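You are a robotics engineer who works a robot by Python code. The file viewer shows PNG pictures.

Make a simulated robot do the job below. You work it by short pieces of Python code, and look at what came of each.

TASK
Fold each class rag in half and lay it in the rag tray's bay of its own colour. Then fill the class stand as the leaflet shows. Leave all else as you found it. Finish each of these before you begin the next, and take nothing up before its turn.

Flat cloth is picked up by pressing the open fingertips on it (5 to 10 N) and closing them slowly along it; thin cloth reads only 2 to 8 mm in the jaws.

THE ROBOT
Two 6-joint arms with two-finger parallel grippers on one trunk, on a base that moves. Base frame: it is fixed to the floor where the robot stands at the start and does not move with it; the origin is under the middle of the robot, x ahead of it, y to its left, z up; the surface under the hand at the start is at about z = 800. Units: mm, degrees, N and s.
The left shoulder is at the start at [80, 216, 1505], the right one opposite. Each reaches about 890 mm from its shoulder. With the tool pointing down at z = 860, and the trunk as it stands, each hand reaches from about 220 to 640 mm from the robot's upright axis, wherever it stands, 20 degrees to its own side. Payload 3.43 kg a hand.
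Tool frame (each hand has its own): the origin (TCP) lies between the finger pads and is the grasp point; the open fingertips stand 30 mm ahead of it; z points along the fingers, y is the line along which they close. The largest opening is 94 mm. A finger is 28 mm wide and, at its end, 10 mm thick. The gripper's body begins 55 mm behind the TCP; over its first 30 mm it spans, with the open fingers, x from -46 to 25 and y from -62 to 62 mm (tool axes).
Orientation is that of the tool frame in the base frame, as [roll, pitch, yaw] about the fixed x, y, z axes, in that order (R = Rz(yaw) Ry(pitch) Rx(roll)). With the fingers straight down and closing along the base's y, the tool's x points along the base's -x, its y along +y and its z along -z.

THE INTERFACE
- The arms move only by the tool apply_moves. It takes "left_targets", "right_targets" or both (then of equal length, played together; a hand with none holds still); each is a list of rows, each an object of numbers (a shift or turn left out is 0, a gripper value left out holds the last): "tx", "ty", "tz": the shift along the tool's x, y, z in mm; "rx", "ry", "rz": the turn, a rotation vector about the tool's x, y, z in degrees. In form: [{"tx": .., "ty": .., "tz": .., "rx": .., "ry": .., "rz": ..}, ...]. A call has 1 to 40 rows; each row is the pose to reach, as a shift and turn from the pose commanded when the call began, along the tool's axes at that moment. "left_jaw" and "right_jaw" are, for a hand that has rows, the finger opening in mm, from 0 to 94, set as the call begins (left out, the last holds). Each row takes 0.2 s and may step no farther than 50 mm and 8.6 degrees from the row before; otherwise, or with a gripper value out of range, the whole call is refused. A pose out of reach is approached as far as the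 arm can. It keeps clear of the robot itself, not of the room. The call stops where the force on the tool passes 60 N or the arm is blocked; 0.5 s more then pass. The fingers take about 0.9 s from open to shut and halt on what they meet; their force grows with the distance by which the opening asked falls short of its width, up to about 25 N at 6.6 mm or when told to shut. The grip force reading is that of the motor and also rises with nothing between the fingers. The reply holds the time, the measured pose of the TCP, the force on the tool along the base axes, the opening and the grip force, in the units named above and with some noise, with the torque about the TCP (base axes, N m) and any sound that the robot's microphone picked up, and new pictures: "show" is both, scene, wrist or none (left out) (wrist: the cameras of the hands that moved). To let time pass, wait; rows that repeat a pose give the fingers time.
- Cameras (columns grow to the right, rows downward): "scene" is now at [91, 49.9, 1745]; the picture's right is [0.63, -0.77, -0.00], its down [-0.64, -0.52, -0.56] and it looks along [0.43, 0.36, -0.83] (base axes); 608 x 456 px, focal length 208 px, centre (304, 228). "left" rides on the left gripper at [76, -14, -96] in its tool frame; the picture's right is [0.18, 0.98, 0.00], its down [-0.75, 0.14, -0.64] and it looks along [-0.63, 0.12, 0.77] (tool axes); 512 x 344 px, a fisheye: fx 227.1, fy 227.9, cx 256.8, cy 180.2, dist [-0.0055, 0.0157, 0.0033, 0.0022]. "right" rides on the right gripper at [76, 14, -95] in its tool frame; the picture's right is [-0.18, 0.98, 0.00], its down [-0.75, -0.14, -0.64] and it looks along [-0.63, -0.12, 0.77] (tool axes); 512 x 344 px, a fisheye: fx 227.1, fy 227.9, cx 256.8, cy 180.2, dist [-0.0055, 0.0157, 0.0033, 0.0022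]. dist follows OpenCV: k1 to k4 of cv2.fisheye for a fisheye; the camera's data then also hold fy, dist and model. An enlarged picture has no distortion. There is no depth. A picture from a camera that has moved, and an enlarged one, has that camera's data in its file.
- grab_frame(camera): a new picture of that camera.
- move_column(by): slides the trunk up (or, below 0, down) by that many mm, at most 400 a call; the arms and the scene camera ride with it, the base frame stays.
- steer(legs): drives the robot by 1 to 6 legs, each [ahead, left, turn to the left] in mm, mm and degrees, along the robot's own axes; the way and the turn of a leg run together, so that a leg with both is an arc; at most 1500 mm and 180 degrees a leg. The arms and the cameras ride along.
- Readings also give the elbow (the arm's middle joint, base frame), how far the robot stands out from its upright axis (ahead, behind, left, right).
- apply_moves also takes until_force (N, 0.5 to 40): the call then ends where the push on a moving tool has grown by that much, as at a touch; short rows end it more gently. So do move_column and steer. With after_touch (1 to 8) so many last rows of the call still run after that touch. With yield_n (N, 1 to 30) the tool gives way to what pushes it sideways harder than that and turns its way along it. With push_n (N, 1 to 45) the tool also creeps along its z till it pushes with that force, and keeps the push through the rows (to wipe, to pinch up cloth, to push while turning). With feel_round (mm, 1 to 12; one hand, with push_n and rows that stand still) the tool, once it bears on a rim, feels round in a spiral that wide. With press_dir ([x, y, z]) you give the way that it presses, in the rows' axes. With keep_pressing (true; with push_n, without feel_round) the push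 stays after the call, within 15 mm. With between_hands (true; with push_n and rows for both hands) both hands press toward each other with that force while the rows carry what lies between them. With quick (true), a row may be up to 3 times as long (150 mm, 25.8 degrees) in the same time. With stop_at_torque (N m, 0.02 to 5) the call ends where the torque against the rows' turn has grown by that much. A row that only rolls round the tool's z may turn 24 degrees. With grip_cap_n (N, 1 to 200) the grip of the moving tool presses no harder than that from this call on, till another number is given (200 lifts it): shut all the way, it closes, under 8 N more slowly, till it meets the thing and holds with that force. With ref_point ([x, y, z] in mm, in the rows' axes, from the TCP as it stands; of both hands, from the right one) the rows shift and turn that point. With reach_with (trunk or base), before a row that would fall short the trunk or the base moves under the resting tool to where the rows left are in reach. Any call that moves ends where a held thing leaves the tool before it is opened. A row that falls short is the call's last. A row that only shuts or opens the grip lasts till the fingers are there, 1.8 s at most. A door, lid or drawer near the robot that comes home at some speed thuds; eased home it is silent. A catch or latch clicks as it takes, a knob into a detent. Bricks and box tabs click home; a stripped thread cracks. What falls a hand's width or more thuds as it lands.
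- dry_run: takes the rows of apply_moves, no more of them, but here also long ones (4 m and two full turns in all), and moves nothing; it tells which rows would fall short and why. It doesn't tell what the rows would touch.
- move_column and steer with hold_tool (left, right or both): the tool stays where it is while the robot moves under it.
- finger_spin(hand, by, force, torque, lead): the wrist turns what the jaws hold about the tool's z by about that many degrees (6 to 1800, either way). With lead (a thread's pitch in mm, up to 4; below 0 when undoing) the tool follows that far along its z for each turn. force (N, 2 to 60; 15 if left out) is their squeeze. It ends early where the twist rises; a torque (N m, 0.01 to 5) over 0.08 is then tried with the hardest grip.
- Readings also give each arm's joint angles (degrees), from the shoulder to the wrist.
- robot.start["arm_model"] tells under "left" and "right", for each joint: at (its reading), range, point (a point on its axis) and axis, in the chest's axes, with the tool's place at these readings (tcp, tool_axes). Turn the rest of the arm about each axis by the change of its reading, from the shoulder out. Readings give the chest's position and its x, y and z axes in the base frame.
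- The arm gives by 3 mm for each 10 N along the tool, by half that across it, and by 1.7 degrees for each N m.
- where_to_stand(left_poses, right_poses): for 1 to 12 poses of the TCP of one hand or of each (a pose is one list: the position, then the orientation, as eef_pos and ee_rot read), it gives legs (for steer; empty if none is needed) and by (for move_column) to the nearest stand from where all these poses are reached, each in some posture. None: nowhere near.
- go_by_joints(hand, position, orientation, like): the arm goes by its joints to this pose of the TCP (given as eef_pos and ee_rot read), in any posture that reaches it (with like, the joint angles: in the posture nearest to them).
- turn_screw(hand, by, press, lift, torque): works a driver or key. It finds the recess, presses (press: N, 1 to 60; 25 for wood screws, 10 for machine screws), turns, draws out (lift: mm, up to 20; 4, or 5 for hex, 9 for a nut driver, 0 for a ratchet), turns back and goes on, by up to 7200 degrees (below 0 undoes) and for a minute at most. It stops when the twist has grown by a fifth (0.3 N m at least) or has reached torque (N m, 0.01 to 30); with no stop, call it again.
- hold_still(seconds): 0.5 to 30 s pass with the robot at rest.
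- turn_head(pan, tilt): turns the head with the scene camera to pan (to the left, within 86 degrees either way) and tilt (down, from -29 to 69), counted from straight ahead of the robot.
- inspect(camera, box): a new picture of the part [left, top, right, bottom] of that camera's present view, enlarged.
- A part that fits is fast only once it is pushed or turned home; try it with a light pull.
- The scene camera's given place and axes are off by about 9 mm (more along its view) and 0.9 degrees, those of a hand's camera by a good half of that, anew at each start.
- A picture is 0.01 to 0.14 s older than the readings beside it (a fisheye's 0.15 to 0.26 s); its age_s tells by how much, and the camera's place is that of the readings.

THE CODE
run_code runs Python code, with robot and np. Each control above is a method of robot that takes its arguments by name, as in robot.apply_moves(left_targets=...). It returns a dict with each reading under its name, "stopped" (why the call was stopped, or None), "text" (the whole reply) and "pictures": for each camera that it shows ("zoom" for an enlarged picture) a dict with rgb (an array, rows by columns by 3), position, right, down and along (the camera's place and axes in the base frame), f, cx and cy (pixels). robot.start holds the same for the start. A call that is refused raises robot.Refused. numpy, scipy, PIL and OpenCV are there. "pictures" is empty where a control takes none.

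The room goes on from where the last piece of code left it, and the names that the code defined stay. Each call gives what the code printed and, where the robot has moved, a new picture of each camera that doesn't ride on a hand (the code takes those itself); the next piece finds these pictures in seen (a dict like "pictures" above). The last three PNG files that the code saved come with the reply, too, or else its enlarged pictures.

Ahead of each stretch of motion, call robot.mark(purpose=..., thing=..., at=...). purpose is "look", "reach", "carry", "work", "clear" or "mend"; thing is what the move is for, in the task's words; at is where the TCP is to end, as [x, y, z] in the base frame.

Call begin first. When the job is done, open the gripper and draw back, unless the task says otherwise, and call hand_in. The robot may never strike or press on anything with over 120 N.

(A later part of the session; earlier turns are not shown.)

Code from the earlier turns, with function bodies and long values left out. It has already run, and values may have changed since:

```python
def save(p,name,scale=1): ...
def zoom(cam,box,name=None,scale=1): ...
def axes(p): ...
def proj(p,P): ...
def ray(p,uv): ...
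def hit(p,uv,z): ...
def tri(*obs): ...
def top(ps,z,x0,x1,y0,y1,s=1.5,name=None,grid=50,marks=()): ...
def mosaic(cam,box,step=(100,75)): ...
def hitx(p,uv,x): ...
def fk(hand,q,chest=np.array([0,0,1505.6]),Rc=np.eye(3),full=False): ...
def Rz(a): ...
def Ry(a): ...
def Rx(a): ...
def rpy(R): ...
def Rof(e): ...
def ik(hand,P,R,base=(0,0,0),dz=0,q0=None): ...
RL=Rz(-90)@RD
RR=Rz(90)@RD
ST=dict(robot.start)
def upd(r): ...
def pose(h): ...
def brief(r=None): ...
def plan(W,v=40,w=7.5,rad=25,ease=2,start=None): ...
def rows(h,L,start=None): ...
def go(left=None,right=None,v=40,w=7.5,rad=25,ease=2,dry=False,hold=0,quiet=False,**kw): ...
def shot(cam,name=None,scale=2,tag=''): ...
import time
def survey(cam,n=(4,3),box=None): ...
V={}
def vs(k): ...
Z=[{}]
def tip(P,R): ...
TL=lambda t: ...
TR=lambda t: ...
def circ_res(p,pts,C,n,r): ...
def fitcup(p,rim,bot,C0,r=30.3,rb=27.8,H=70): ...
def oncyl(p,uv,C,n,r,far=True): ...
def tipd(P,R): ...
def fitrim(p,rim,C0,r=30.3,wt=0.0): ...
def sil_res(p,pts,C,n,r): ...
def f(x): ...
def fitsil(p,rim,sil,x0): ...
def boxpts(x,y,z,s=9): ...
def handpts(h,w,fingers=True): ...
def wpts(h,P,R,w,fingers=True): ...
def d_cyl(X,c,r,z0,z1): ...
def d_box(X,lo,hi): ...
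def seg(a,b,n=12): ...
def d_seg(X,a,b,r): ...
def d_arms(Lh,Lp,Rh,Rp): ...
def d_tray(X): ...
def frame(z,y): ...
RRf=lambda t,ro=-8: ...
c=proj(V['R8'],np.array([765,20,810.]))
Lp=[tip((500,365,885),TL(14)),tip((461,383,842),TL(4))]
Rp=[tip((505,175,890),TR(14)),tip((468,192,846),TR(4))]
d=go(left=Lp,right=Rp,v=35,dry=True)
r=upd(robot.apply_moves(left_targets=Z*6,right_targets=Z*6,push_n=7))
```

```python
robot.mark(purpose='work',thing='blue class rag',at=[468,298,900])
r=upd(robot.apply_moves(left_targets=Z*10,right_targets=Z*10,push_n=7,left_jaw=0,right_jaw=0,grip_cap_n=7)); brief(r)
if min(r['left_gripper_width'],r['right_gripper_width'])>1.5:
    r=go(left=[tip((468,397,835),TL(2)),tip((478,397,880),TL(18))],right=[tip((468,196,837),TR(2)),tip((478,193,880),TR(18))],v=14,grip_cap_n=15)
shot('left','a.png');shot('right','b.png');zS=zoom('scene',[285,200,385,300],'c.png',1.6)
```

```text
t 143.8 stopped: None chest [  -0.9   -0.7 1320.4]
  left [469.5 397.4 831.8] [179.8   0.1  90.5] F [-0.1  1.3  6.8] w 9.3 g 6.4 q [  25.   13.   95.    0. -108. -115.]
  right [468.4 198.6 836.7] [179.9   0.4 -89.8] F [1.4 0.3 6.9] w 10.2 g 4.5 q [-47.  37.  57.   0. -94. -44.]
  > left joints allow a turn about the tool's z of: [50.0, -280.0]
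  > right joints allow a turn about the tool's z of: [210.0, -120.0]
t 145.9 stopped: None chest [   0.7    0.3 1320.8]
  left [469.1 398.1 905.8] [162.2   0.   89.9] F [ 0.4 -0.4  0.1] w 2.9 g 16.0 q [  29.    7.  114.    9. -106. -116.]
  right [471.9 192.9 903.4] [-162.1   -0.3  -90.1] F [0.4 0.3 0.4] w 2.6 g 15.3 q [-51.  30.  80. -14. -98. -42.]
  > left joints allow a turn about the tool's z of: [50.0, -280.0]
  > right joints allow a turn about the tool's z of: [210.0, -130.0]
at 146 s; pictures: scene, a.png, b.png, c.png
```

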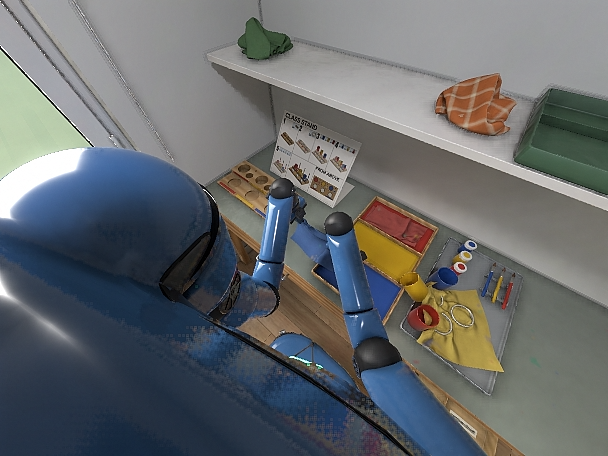

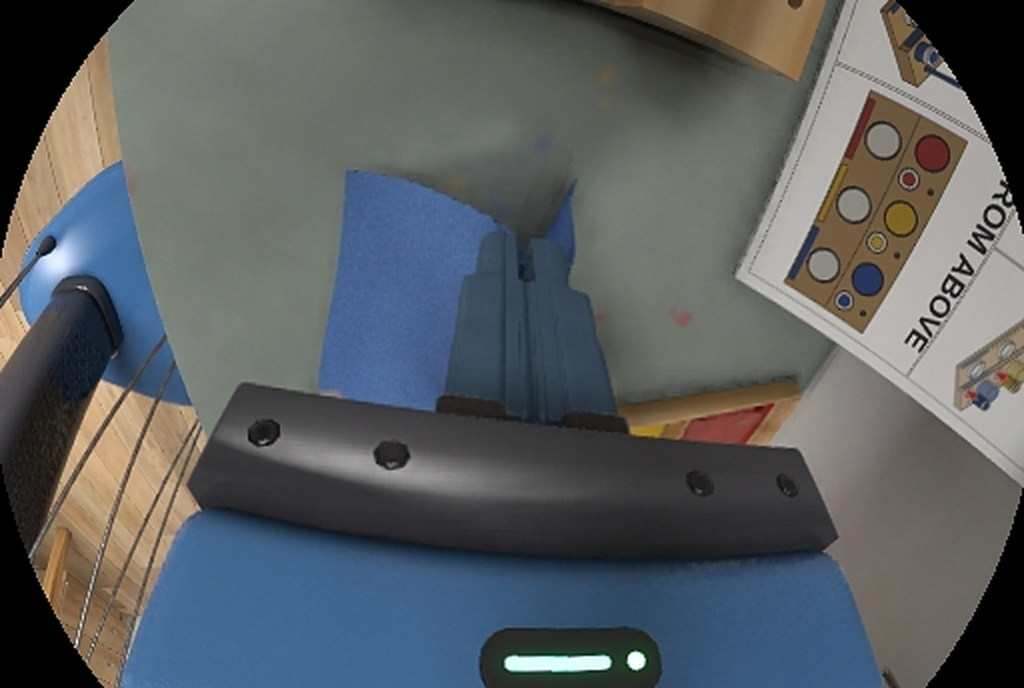

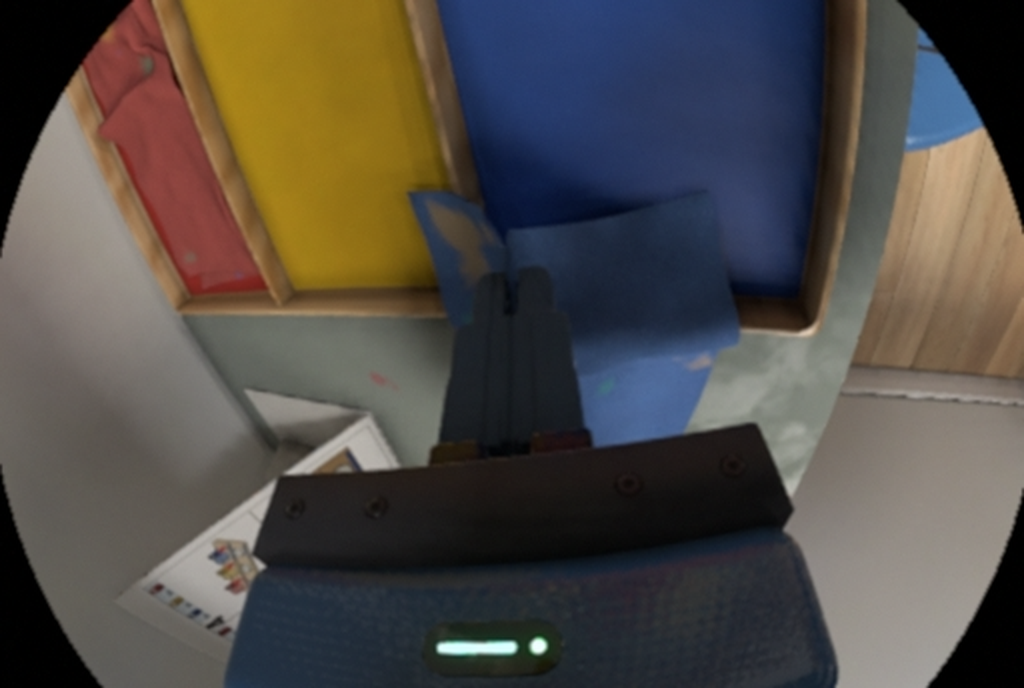

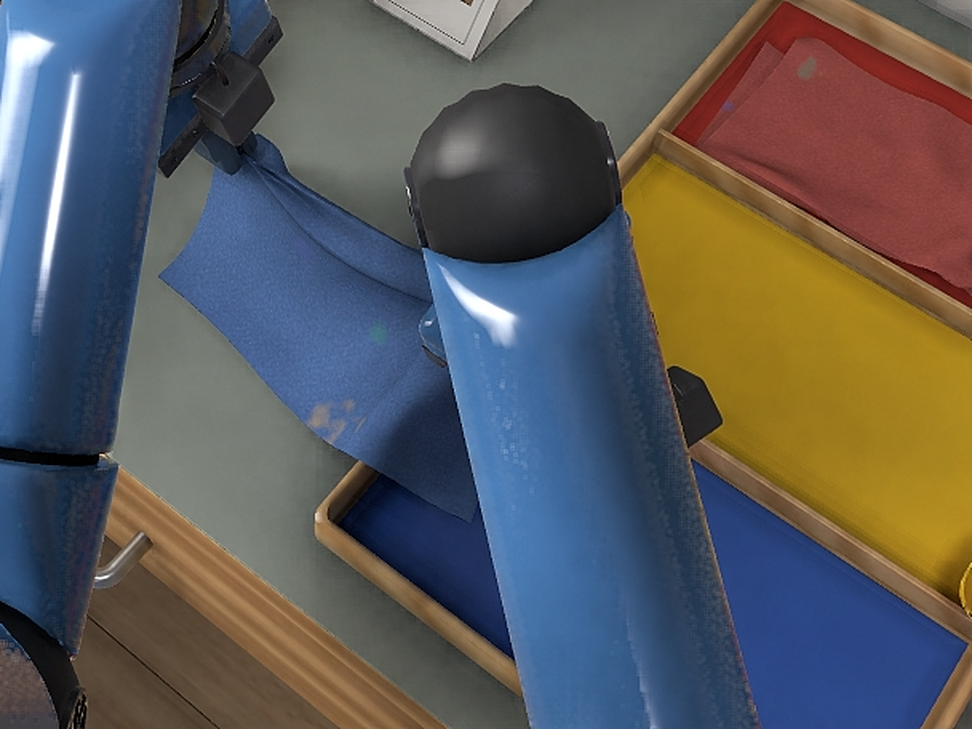

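```python
robot.mark(purpose='carry',thing='blue class rag',at=[480,106,960])
Lp=[tip((490,398,945),TL(32)),tip((498,213,940),TL(45))]; Rp=[tip((490,186,945),TR(32)),tip((498,1,940),TR(45))]
d=go(left=Lp,right=Rp,v=30,rad=40,ease=3,dry=True)
path=[(500,898,48),(470,884,46),(432,855,43),(402,829,40)]
Lq=[tip((x,213,z),TL(t)) for x,z,t in path]; Rq=[tip((x,1,z),TR(t)) for x,z,t in path]
d2=go(left=Lp+Lq,right=Rp+Rq,v=30,dry=True)
if 'every row is in reach' in d['text']:
    r=go(left=Lp,right=Rp,v=30,rad=40,ease=3)
    time.sleep(0.8)
    shot('left','a.png');shot('right','b.png');zS=zoom('scene',[320,230,430,330],'c.png',1.6)
```

```text
dry 12 rows: every row is in reach
dry 16 rows: every row is in reach
t 148.7 stopped: None chest [   0.5    0.1 1320.8]
  left [475.5 211.5 960.9] [135.    0.4  89.9] F [-0.1 -2.8  0.3] w 2.9 g 15.4 q [ -0. -11. 135.   0. -79. -90.]
  right [472.6   0.7 959.4] [-134.9    0.2  -89.5] F [-0.2  2.5  0.4] w 2.6 g 15.9 q [-41.   1. 123. -27. -87. -57.]
  > left joints allow a turn about the tool's z of: [80.0, -260.0]
  > right joints allow a turn about the tool's z of: [220.0, -110.0]
at 149 s; pictures: scene, a.png, b.png, c.png
```

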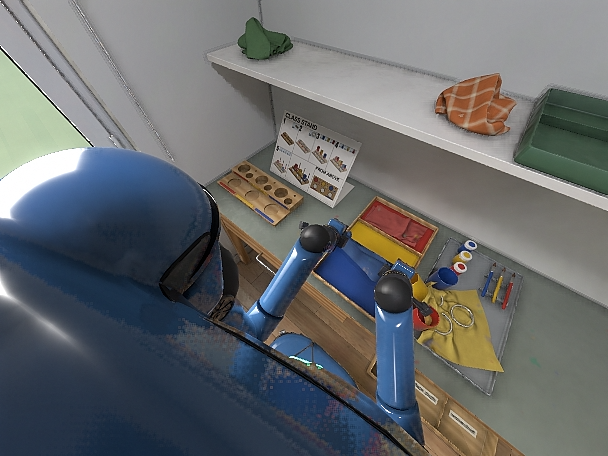

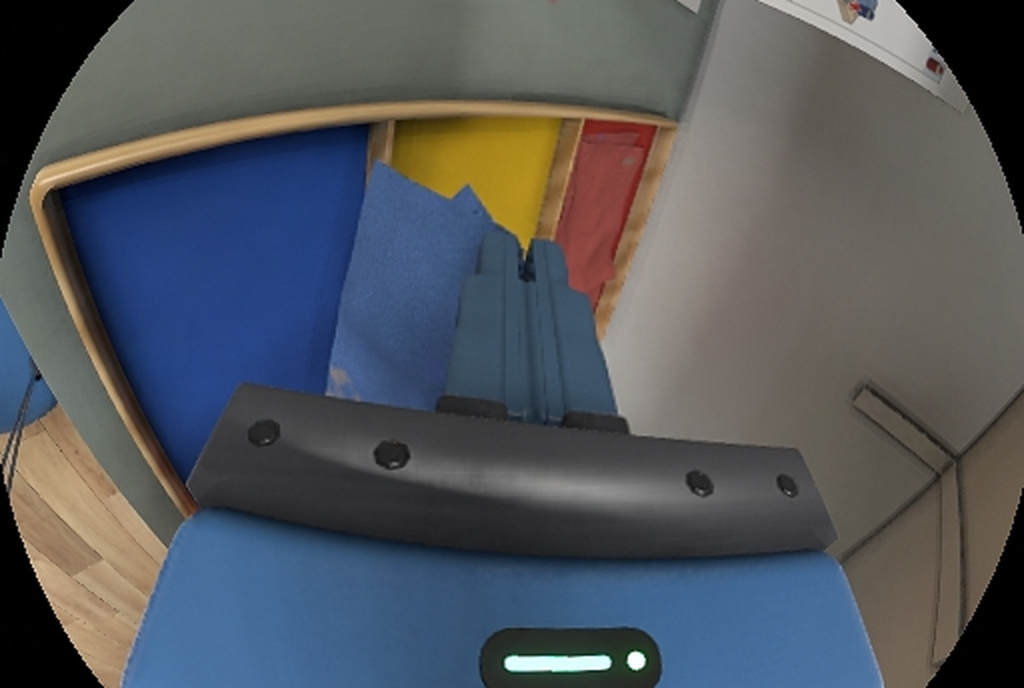

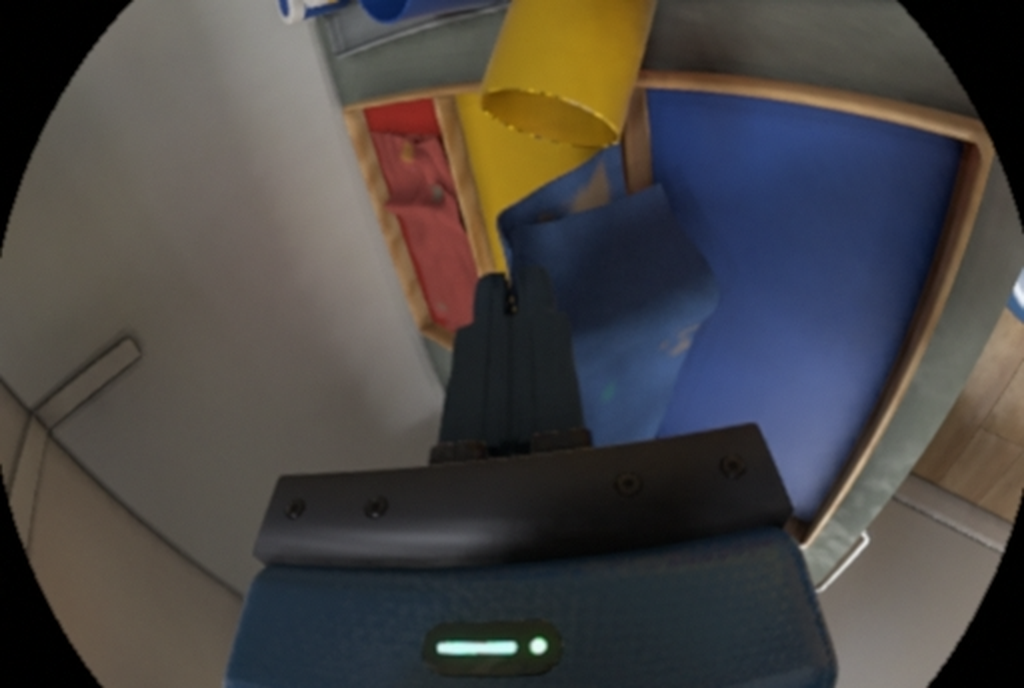

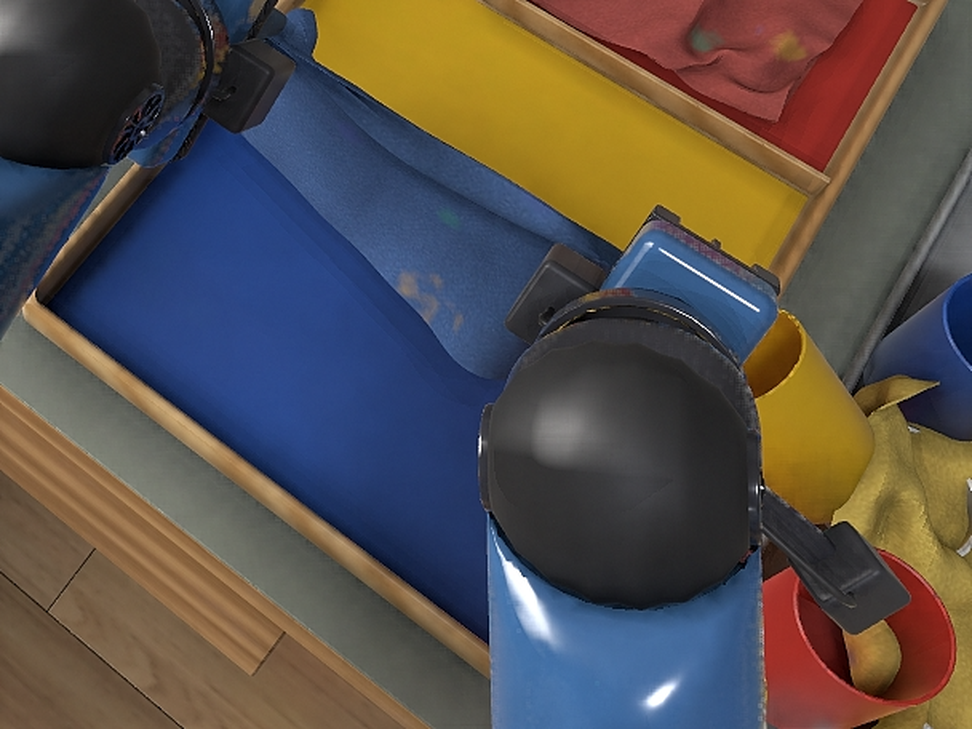

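```python
print([ (np.round(p,1)) for p,_ in Lq]); print([ (np.round(p,1)) for p,_ in Rq])
print(ST.keys())
shot('scene','s.png',2); shot('left','l.png',2); shot('right','r.png',2)
```

```text
[array([477.7, 213. , 918.1]), array([448.4, 213. , 904.8]), array([411.5, 213. , 876.9]), array([382.7, 213. , 852. ])]
[array([477.7,   1. , 918.1]), array([448.4,   1. , 904.8]), array([411.5,   1. , 876.9]), array([382.7,   1. , 852. ])]
dict_keys(['stopped', 'text', 'time_s', 'left_eef_pos', 'left_ee_rot', 'left_wrist_force', 'left_ft_torque', 'left_gripper_width', 'left_grip_force', 'left_joint angles', 'left_elbow', 'right_eef_pos', 'right_ee_rot', 'right_wrist_force', 'right_ft_torque', 'right_gripper_width', 'right_grip_force', 'right_joint angles', 'right_elbow', 'trunk travel left (down, up)', 'robot x, y, heading', 'stands out', 'chest position', 'chest axes', 'head pan, tilt', 'pictures', 'arm_model', "left joints allow a turn about the tool's z of", "right joints allow a turn about the tool's z of", 'left_mean force', 'right_mean force', 'stopped in row 4 (left hand)', 'stopped in row 6 (left hand)', 'stopped in row 7 (left hand)', 'left_still pressing with', 'stopped in row 10 (right hand)', 'stopped in row 9 (left hand)', 'stopped in row 6 (right hand)'])
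at 149 s; pictures: s.png, l.png, r.png
```

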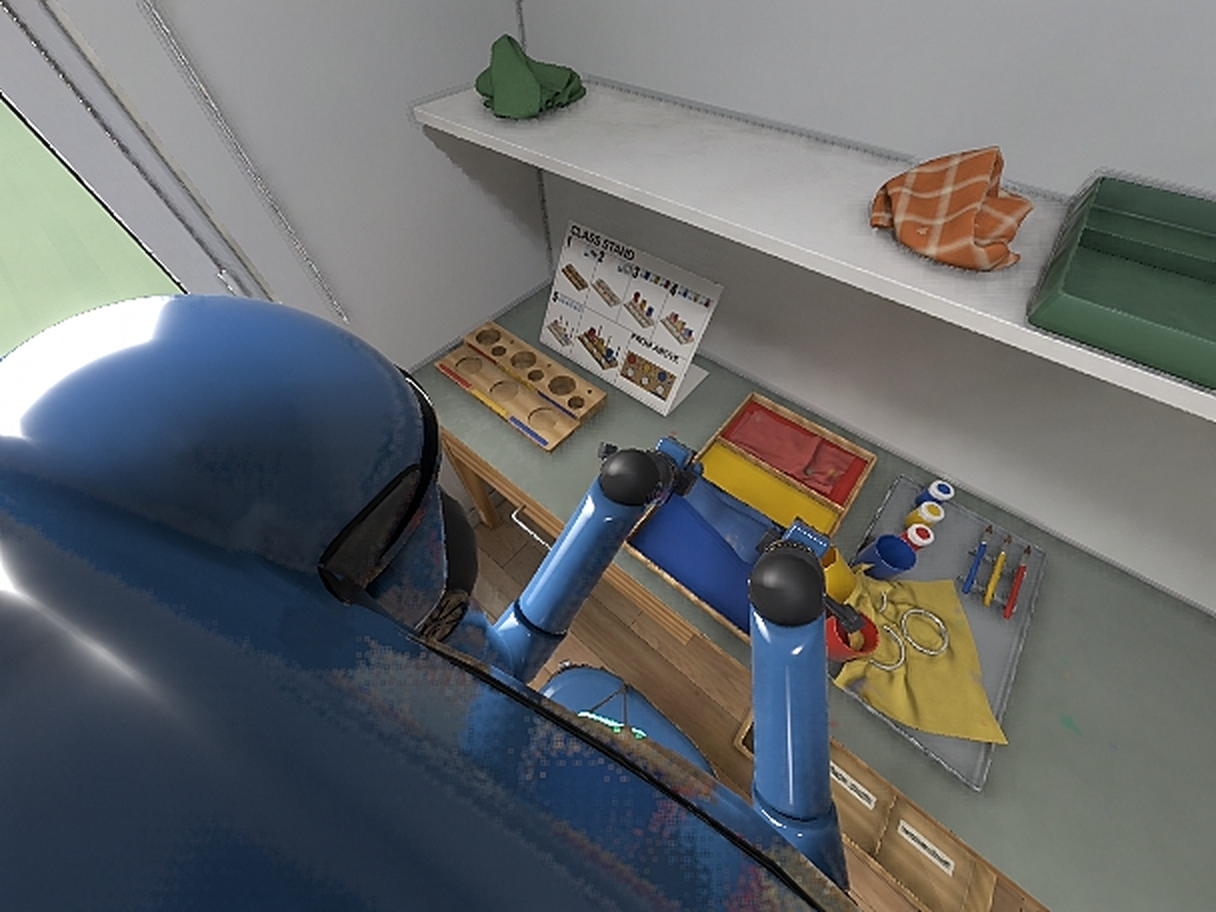

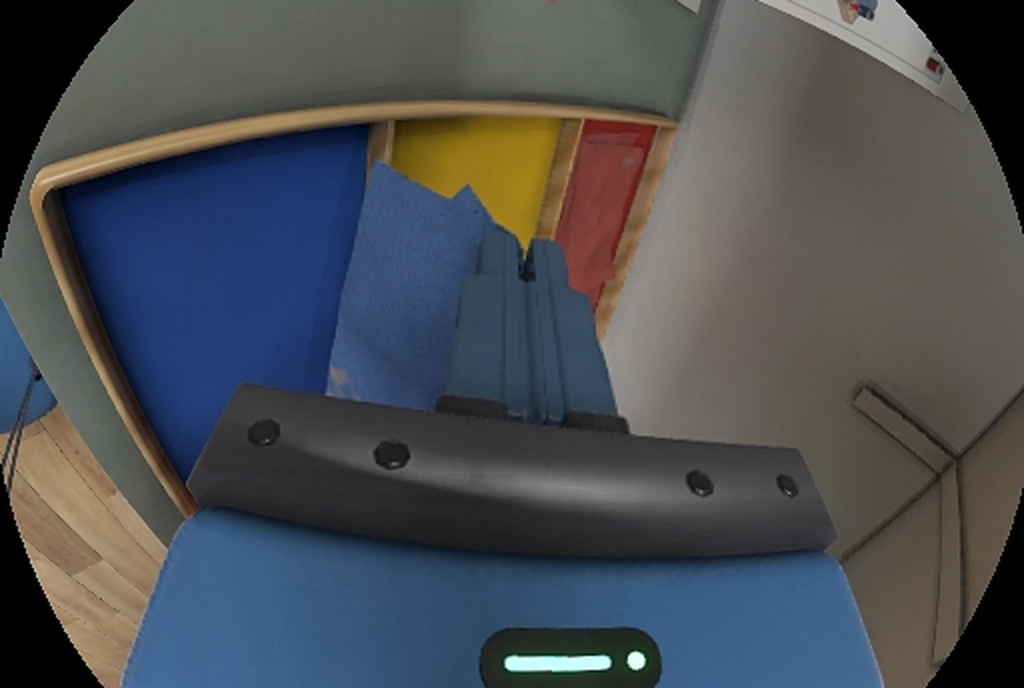

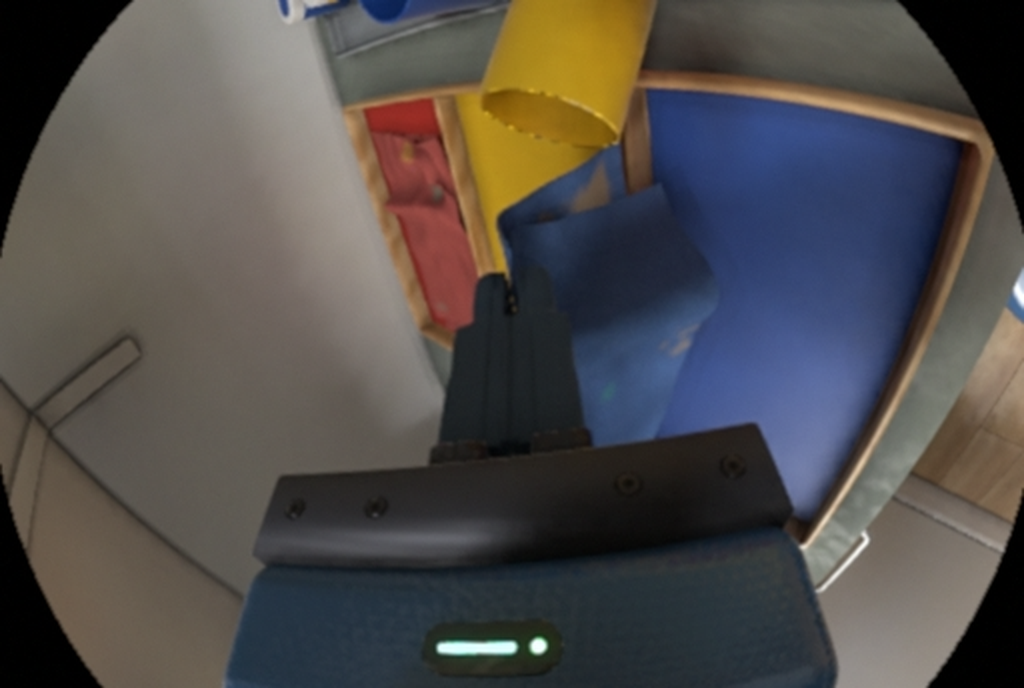

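```python
yl,yr=211.5,2.0
robot.mark(purpose="carry",thing="blue rag",at=[383,yl,852])
path=[((512,903),48),((478,887),46)]
Lq1=[tip([x,yl,z],TL(t)) for (x,z),t in path]; Rq1=[tip([x,yr,z],TR(t)) for (x,z),t in path]
go(left=Lq1,right=Rq1,v=12,rad=8)
zoom('scene',[300,215,420,330],'s.png'); shot('left','l.png',2); shot('right','r.png',2)
```

```text
t 151.7 stopped: None chest [   0.4    0.2 1320.8]
  left [457.  214.3 906.7] [134.   -0.4  89.8] F [ 1.4 -3.   0.3] w 2.9 g 15.4 q [ -0. -18. 130.  -0. -66. -90.]
  right [458.    4.2 908.4] [-134.1    0.   -90.4] F [0.3 1.9 0.9] w 2.6 g 15.1 q [-44.  -4. 118. -31. -79. -50.]
  > left joints allow a turn about the tool's z of: [80.0, -260.0]
  > right joints allow a turn about the tool's z of: [220.0, -120.0]
at 152 s; pictures: scene, s.png, l.png, r.png
```

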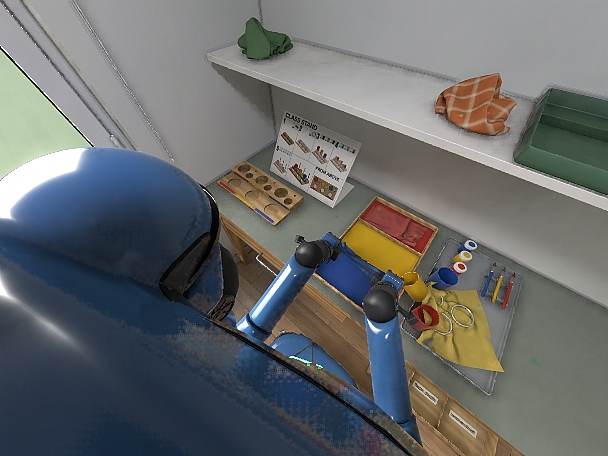

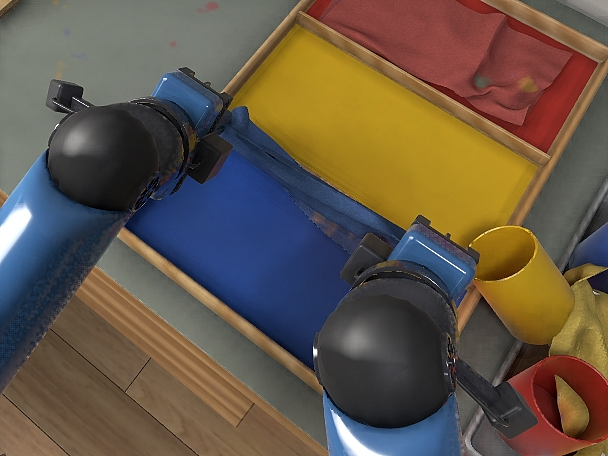

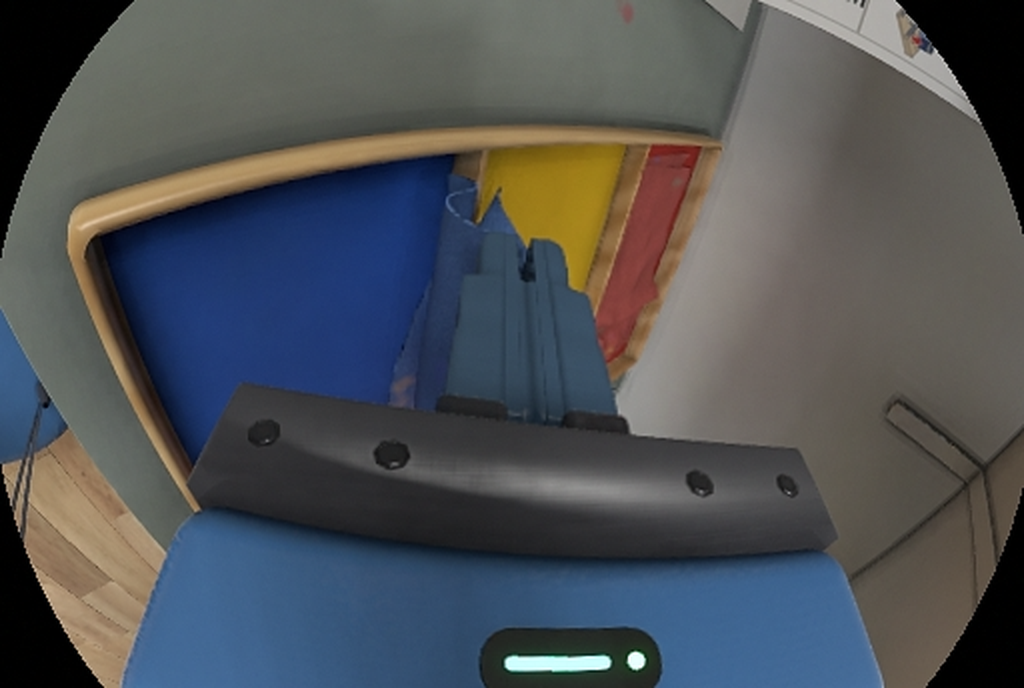

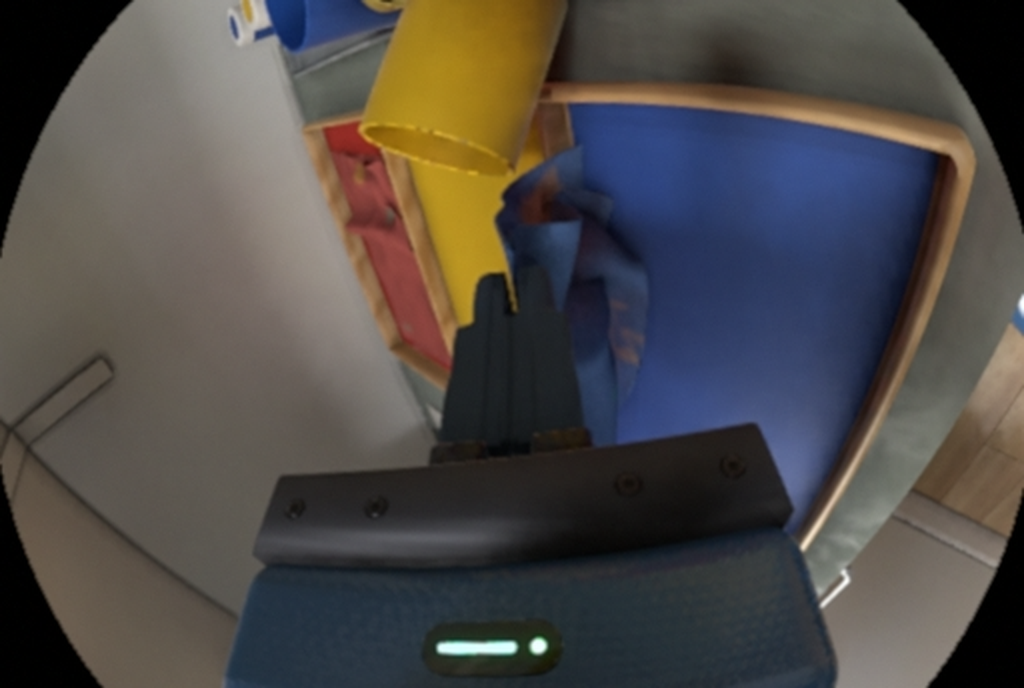

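```python
zoom('left',[150,60,310,210],'l.png',1.5); zoom('right',[210,50,370,220],'r.png',1.5)
a=shot('scene'); z=zoom('scene',[335,235,405,295]); 
top([a,z],806,340,700,-80,280,2.5,'t.png',50)
```

```text
at 152 s; pictures: l.png, r.png, t.png
```

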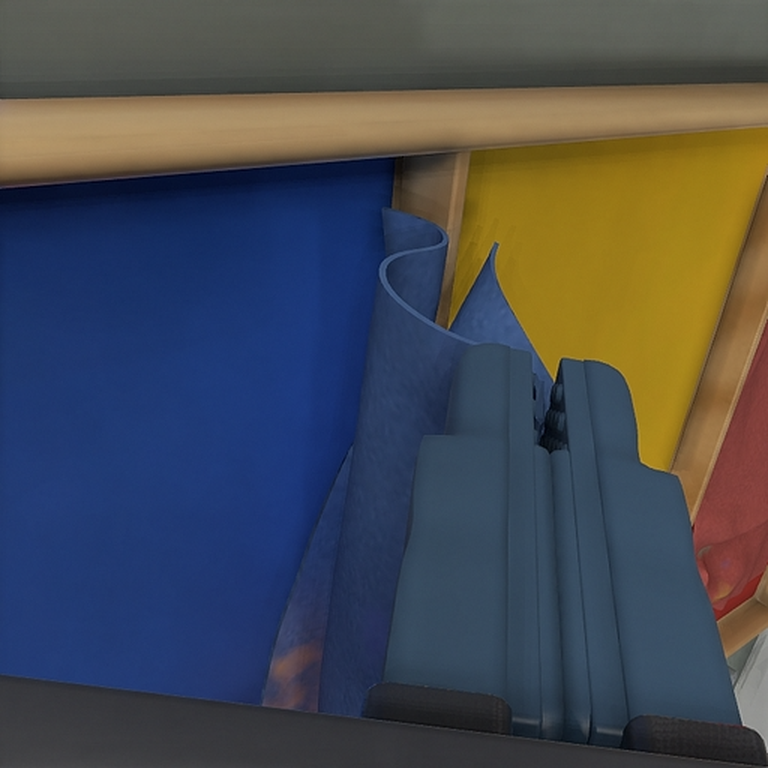

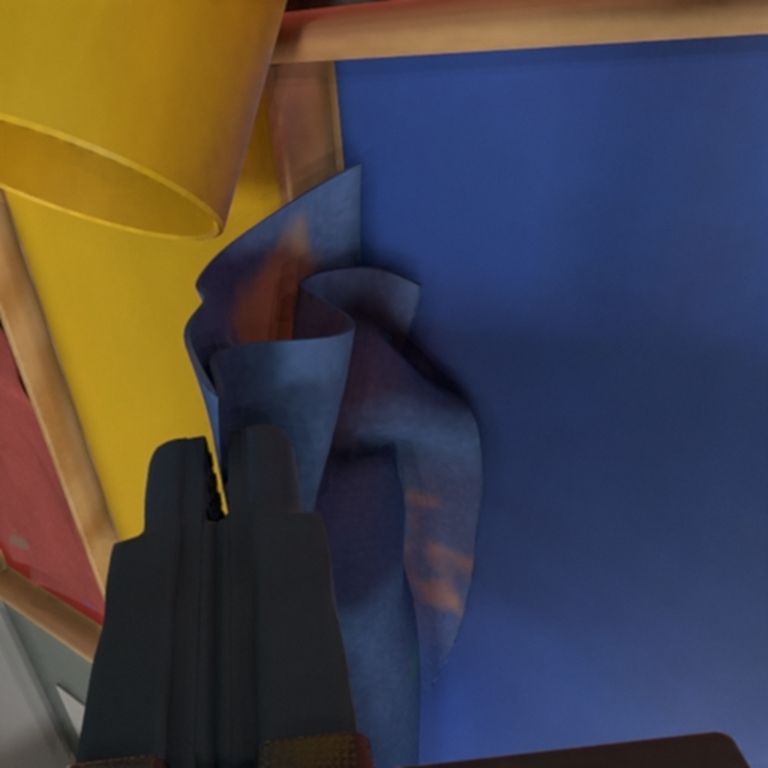

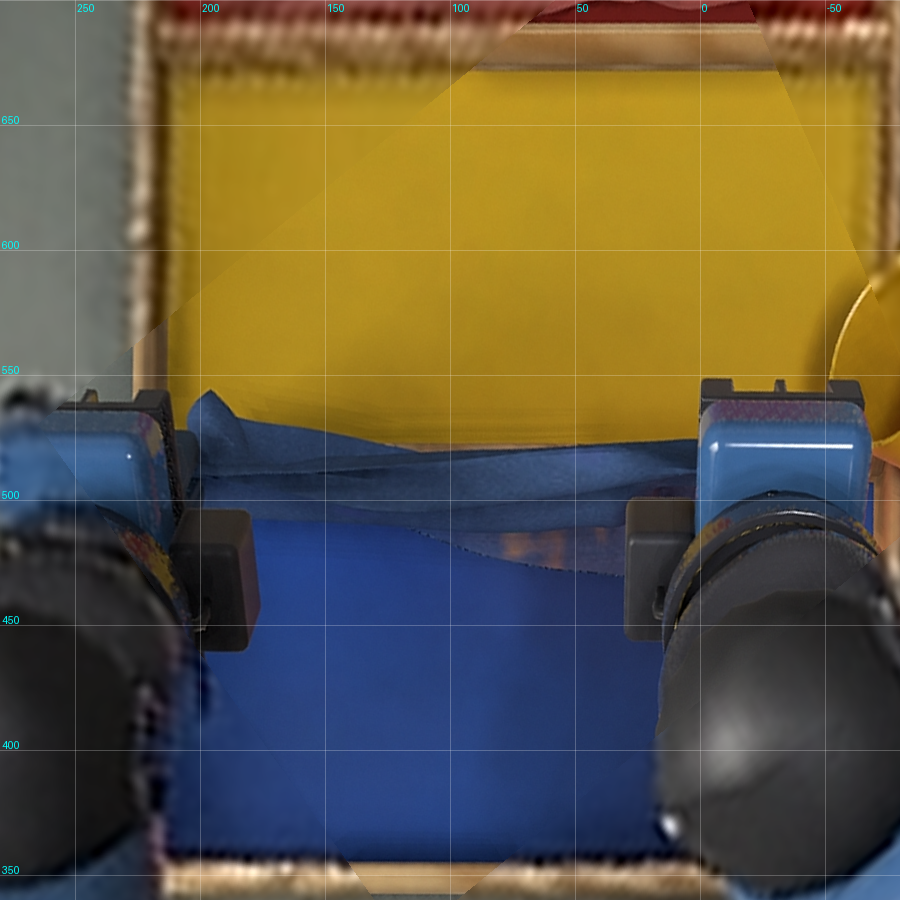

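```python
robot.mark(purpose="work",thing="blue rag",at=[448,214,917])
path=[((498,930,6),48),((530,950,8),50),((562,944,8),50),((560,926,8),50),((520,918,6),48),((470,897,2),46)]
Lq1=[tip([x,yl+d,z],TL(t)) for (x,z,d),t in path]; Rq1=[tip([x,yr+d,z],TR(t)) for (x,z,d),t in path]
r=go(left=Lq1,right=Rq1,v=16,rad=12,dry=True)
if 'short' not in r['text']:
    go(left=Lq1,right=Rq1,v=16,rad=12)
    zoom('left',[150,60,310,210],'l.png',1.5); zoom('right',[210,50,370,220],'r.png',1.5)
    a=shot('scene'); z=zoom('scene',[335,235,405,295]); 
    top([a,z],806,340,700,-80,280,2.5,'t.png',50)
```

```text
dry 16 rows: every row is in reach
t 155.3 stopped: None chest [   0.7    0.1 1320.8]
  left [449.4 211.6 917.1] [134.2   0.1  90.1] F [ 0.6 -1.8  0.2] w 2.9 g 15.4 q [ -1. -19. 133.  -1. -68. -89.]
  right [449.9   2.6 918.7] [-133.7   -0.4  -90.1] F [0.3 1.  0.3] w 2.6 g 15.4 q [-45.  -4. 120. -31. -80. -50.]
  > left joints allow a turn about the tool's z of: [80.0, -260.0]
  > right joints allow a turn about the tool's z of: [220.0, -120.0]
at 155 s; pictures: scene, l.png, r.png, t.png
```

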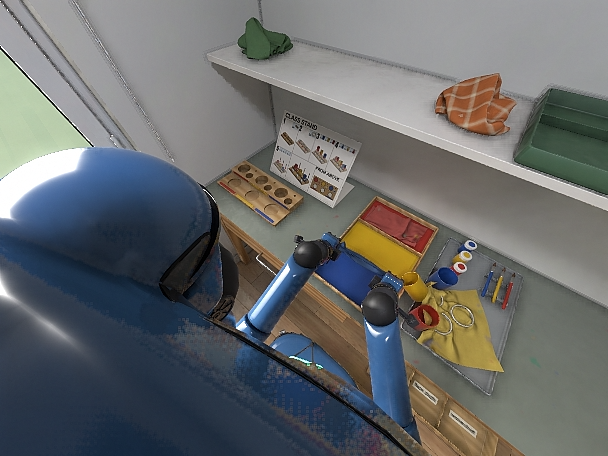

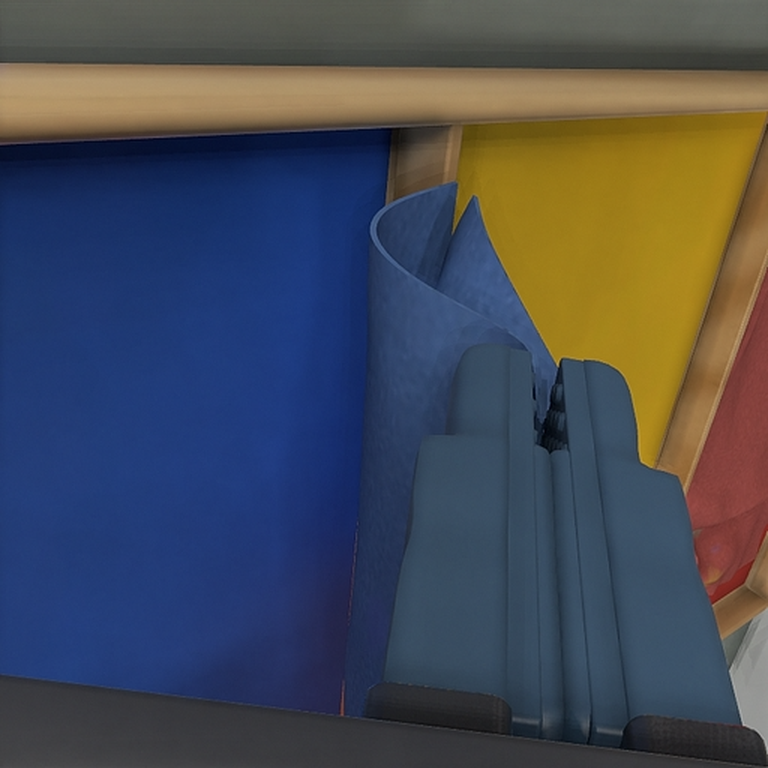

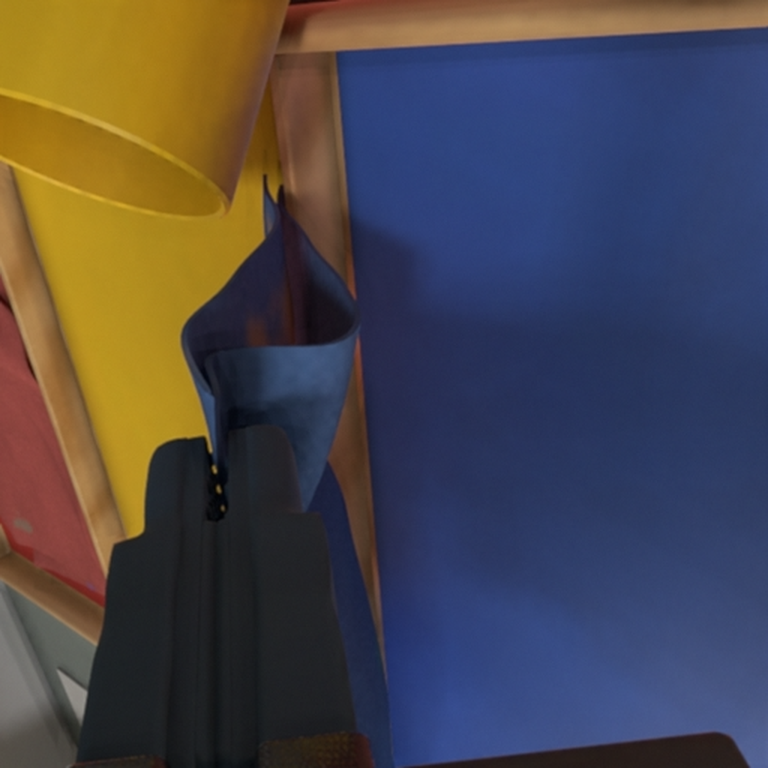

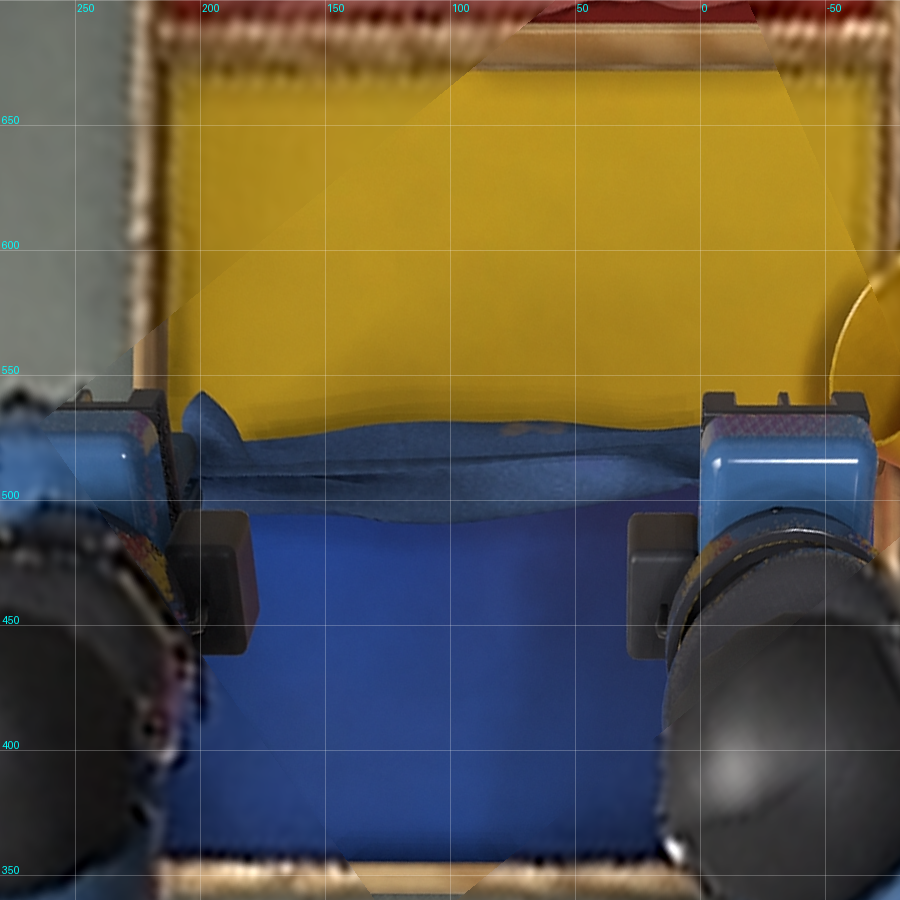

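```python
robot.mark(purpose="carry",thing="blue rag",at=[376,208,851])
path=[((435,866,-2),43),((408,843,-4),41),((394,828,-4),40)]
Lq1=[tip([x,yl+d,z],TL(t)) for (x,z,d),t in path]; Rq1=[tip([x,yr+d,z],TR(t)) for (x,z,d),t in path]
r=go(left=Lq1,right=Rq1,v=12,rad=8,dry=True)
if 'short' not in r['text']:
    go(left=Lq1,right=Rq1,v=12,rad=8)
    shot('left','l.png',2); shot('right','r.png',2)
    a=shot('scene'); z=zoom('scene',[325,235,405,305]); 
    top([a,z],806,340,700,-80,280,2.5,'t.png',50)
```

```text
dry 11 rows: every row is in reach
t 157.8 stopped: None chest [   0.5    0.2 1320.8]
  left [373.2 207.5 850. ] [139.6   0.   89.9] F [ 0.3 -2.6 -0.2] w 2.9 g 15.2 q [ -3. -32. 131.  -2. -59. -87.]
  right [373.9  -2.8 850.1] [-140.3    0.2  -89.9] F [0.2 2.5 0.5] w 2.6 g 14.8 q [-52. -14. 119. -31. -80. -39.]
  > left joints allow a turn about the tool's z of: [80.0, -260.0]
  > right joints allow a turn about the tool's z of: [210.0, -130.0]
at 158 s; pictures: scene, l.png, r.png, t.png
```

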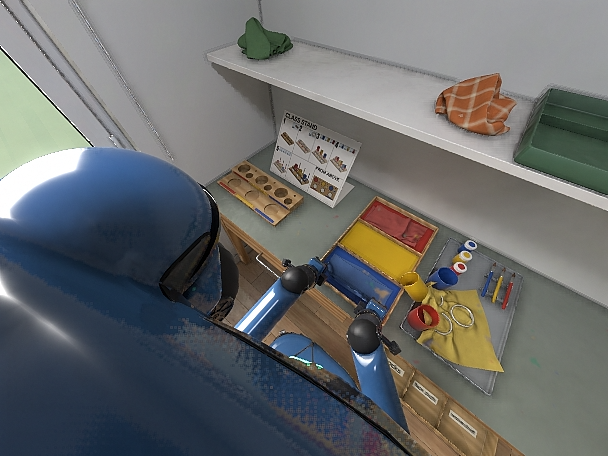

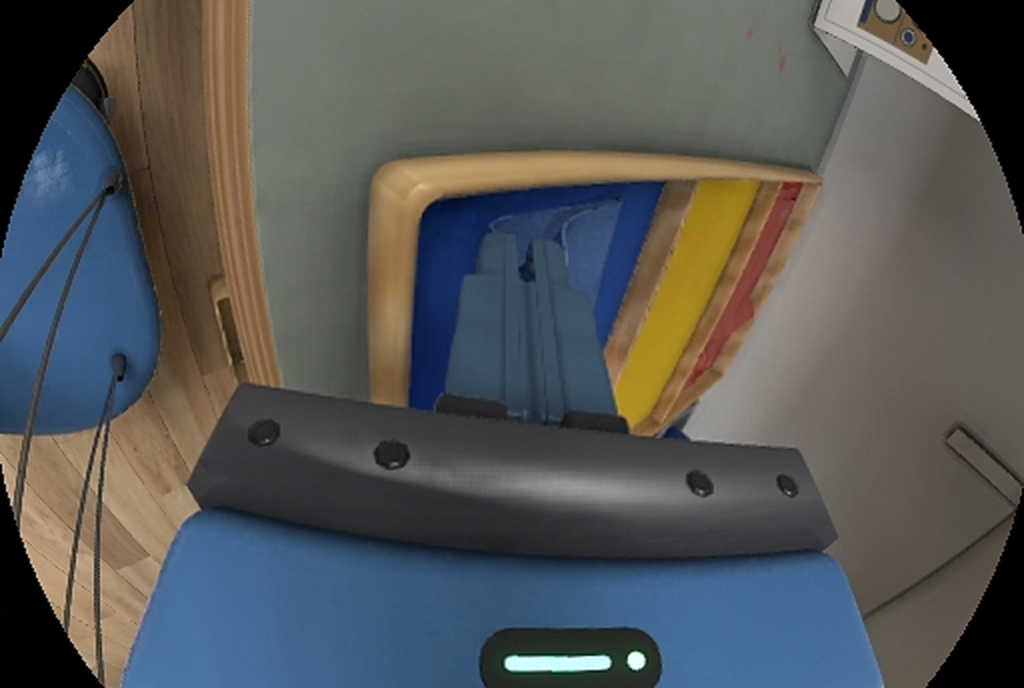

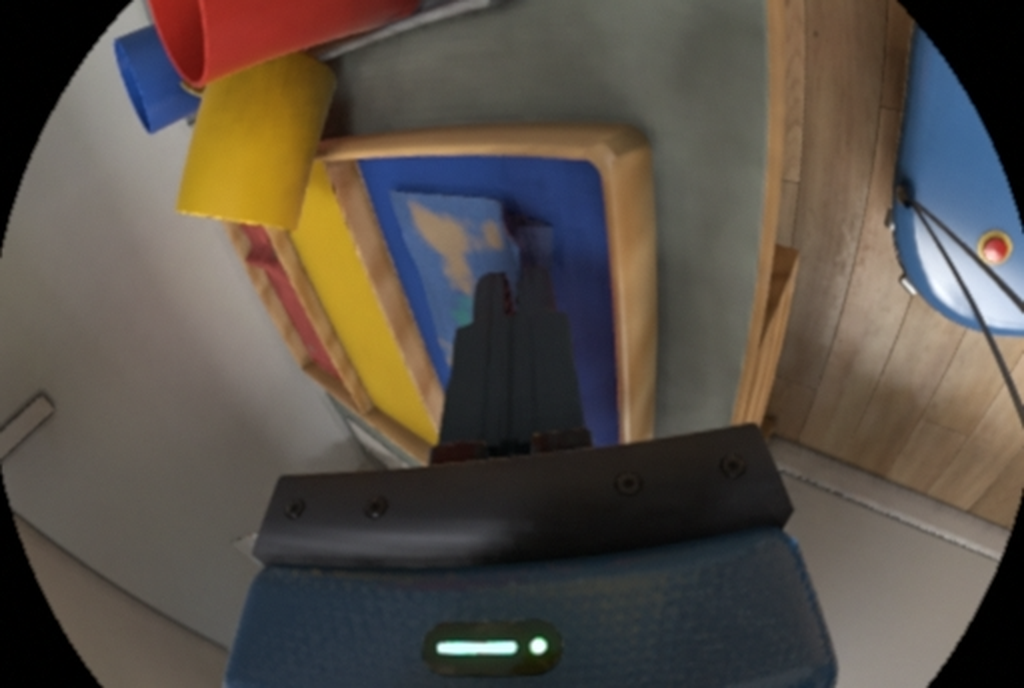

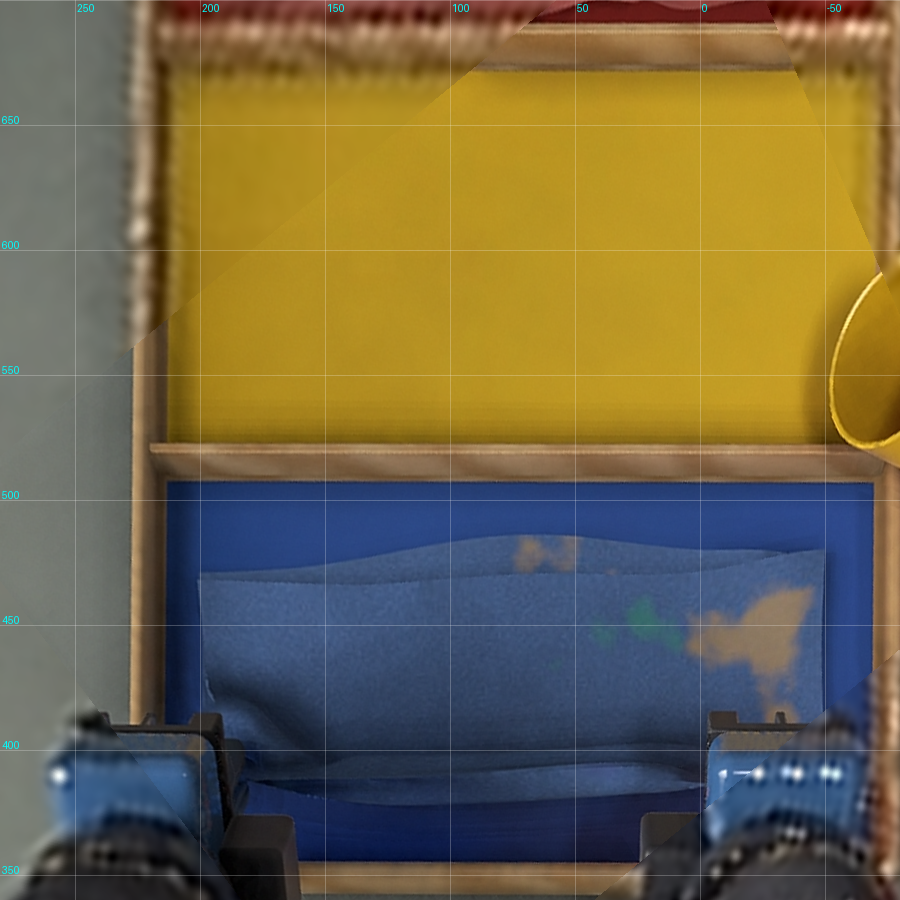

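```python
robot.mark(purpose="clear",thing="blue rag",at=[345,208,920])
upd(robot.apply_moves(left_targets=Z*2,right_targets=Z*2,left_jaw=20,right_jaw=20))
PL,RLn=pose('left');PR,RRn=pose('right')
go(left=[(PL-40*RLn[:,2],RLn),(PL-40*RLn[:,2]+[0,0,45],RLn)],right=[(PR-40*RRn[:,2],RRn),(PR-40*RRn[:,2]+[0,0,45],RRn)],v=22,rad=15)
shot('left','l.png',2); shot('right','r.png',2)
a=shot('scene'); z=zoom('scene',[315,235,405,315]); 
top([a,z],806,340,700,-80,280,2.5,'t.png',50)
```

```text
t 160.5 stopped: None chest [   0.3    0.1 1320.8]
  left [348.7 207.9 928.2] [140.   -0.3  89.9] F [ 0.5 -0.4  0. ] w 19.9 g 0.1 q [ -3. -34. 146.  -2. -72. -87.]
  right [346.8  -2.8 928.2] [-140.3    0.3  -89.9] F [0.3 0.8 0.1] w 20.4 g 0.1 q [-57. -12. 132. -33. -95. -43.]
  > left joints allow a turn about the tool's z of: [80.0, -260.0]
  > right joints allow a turn about the tool's z of: [210.0, -130.0]
at 160 s; pictures: scene, l.png, r.png, t.png
```

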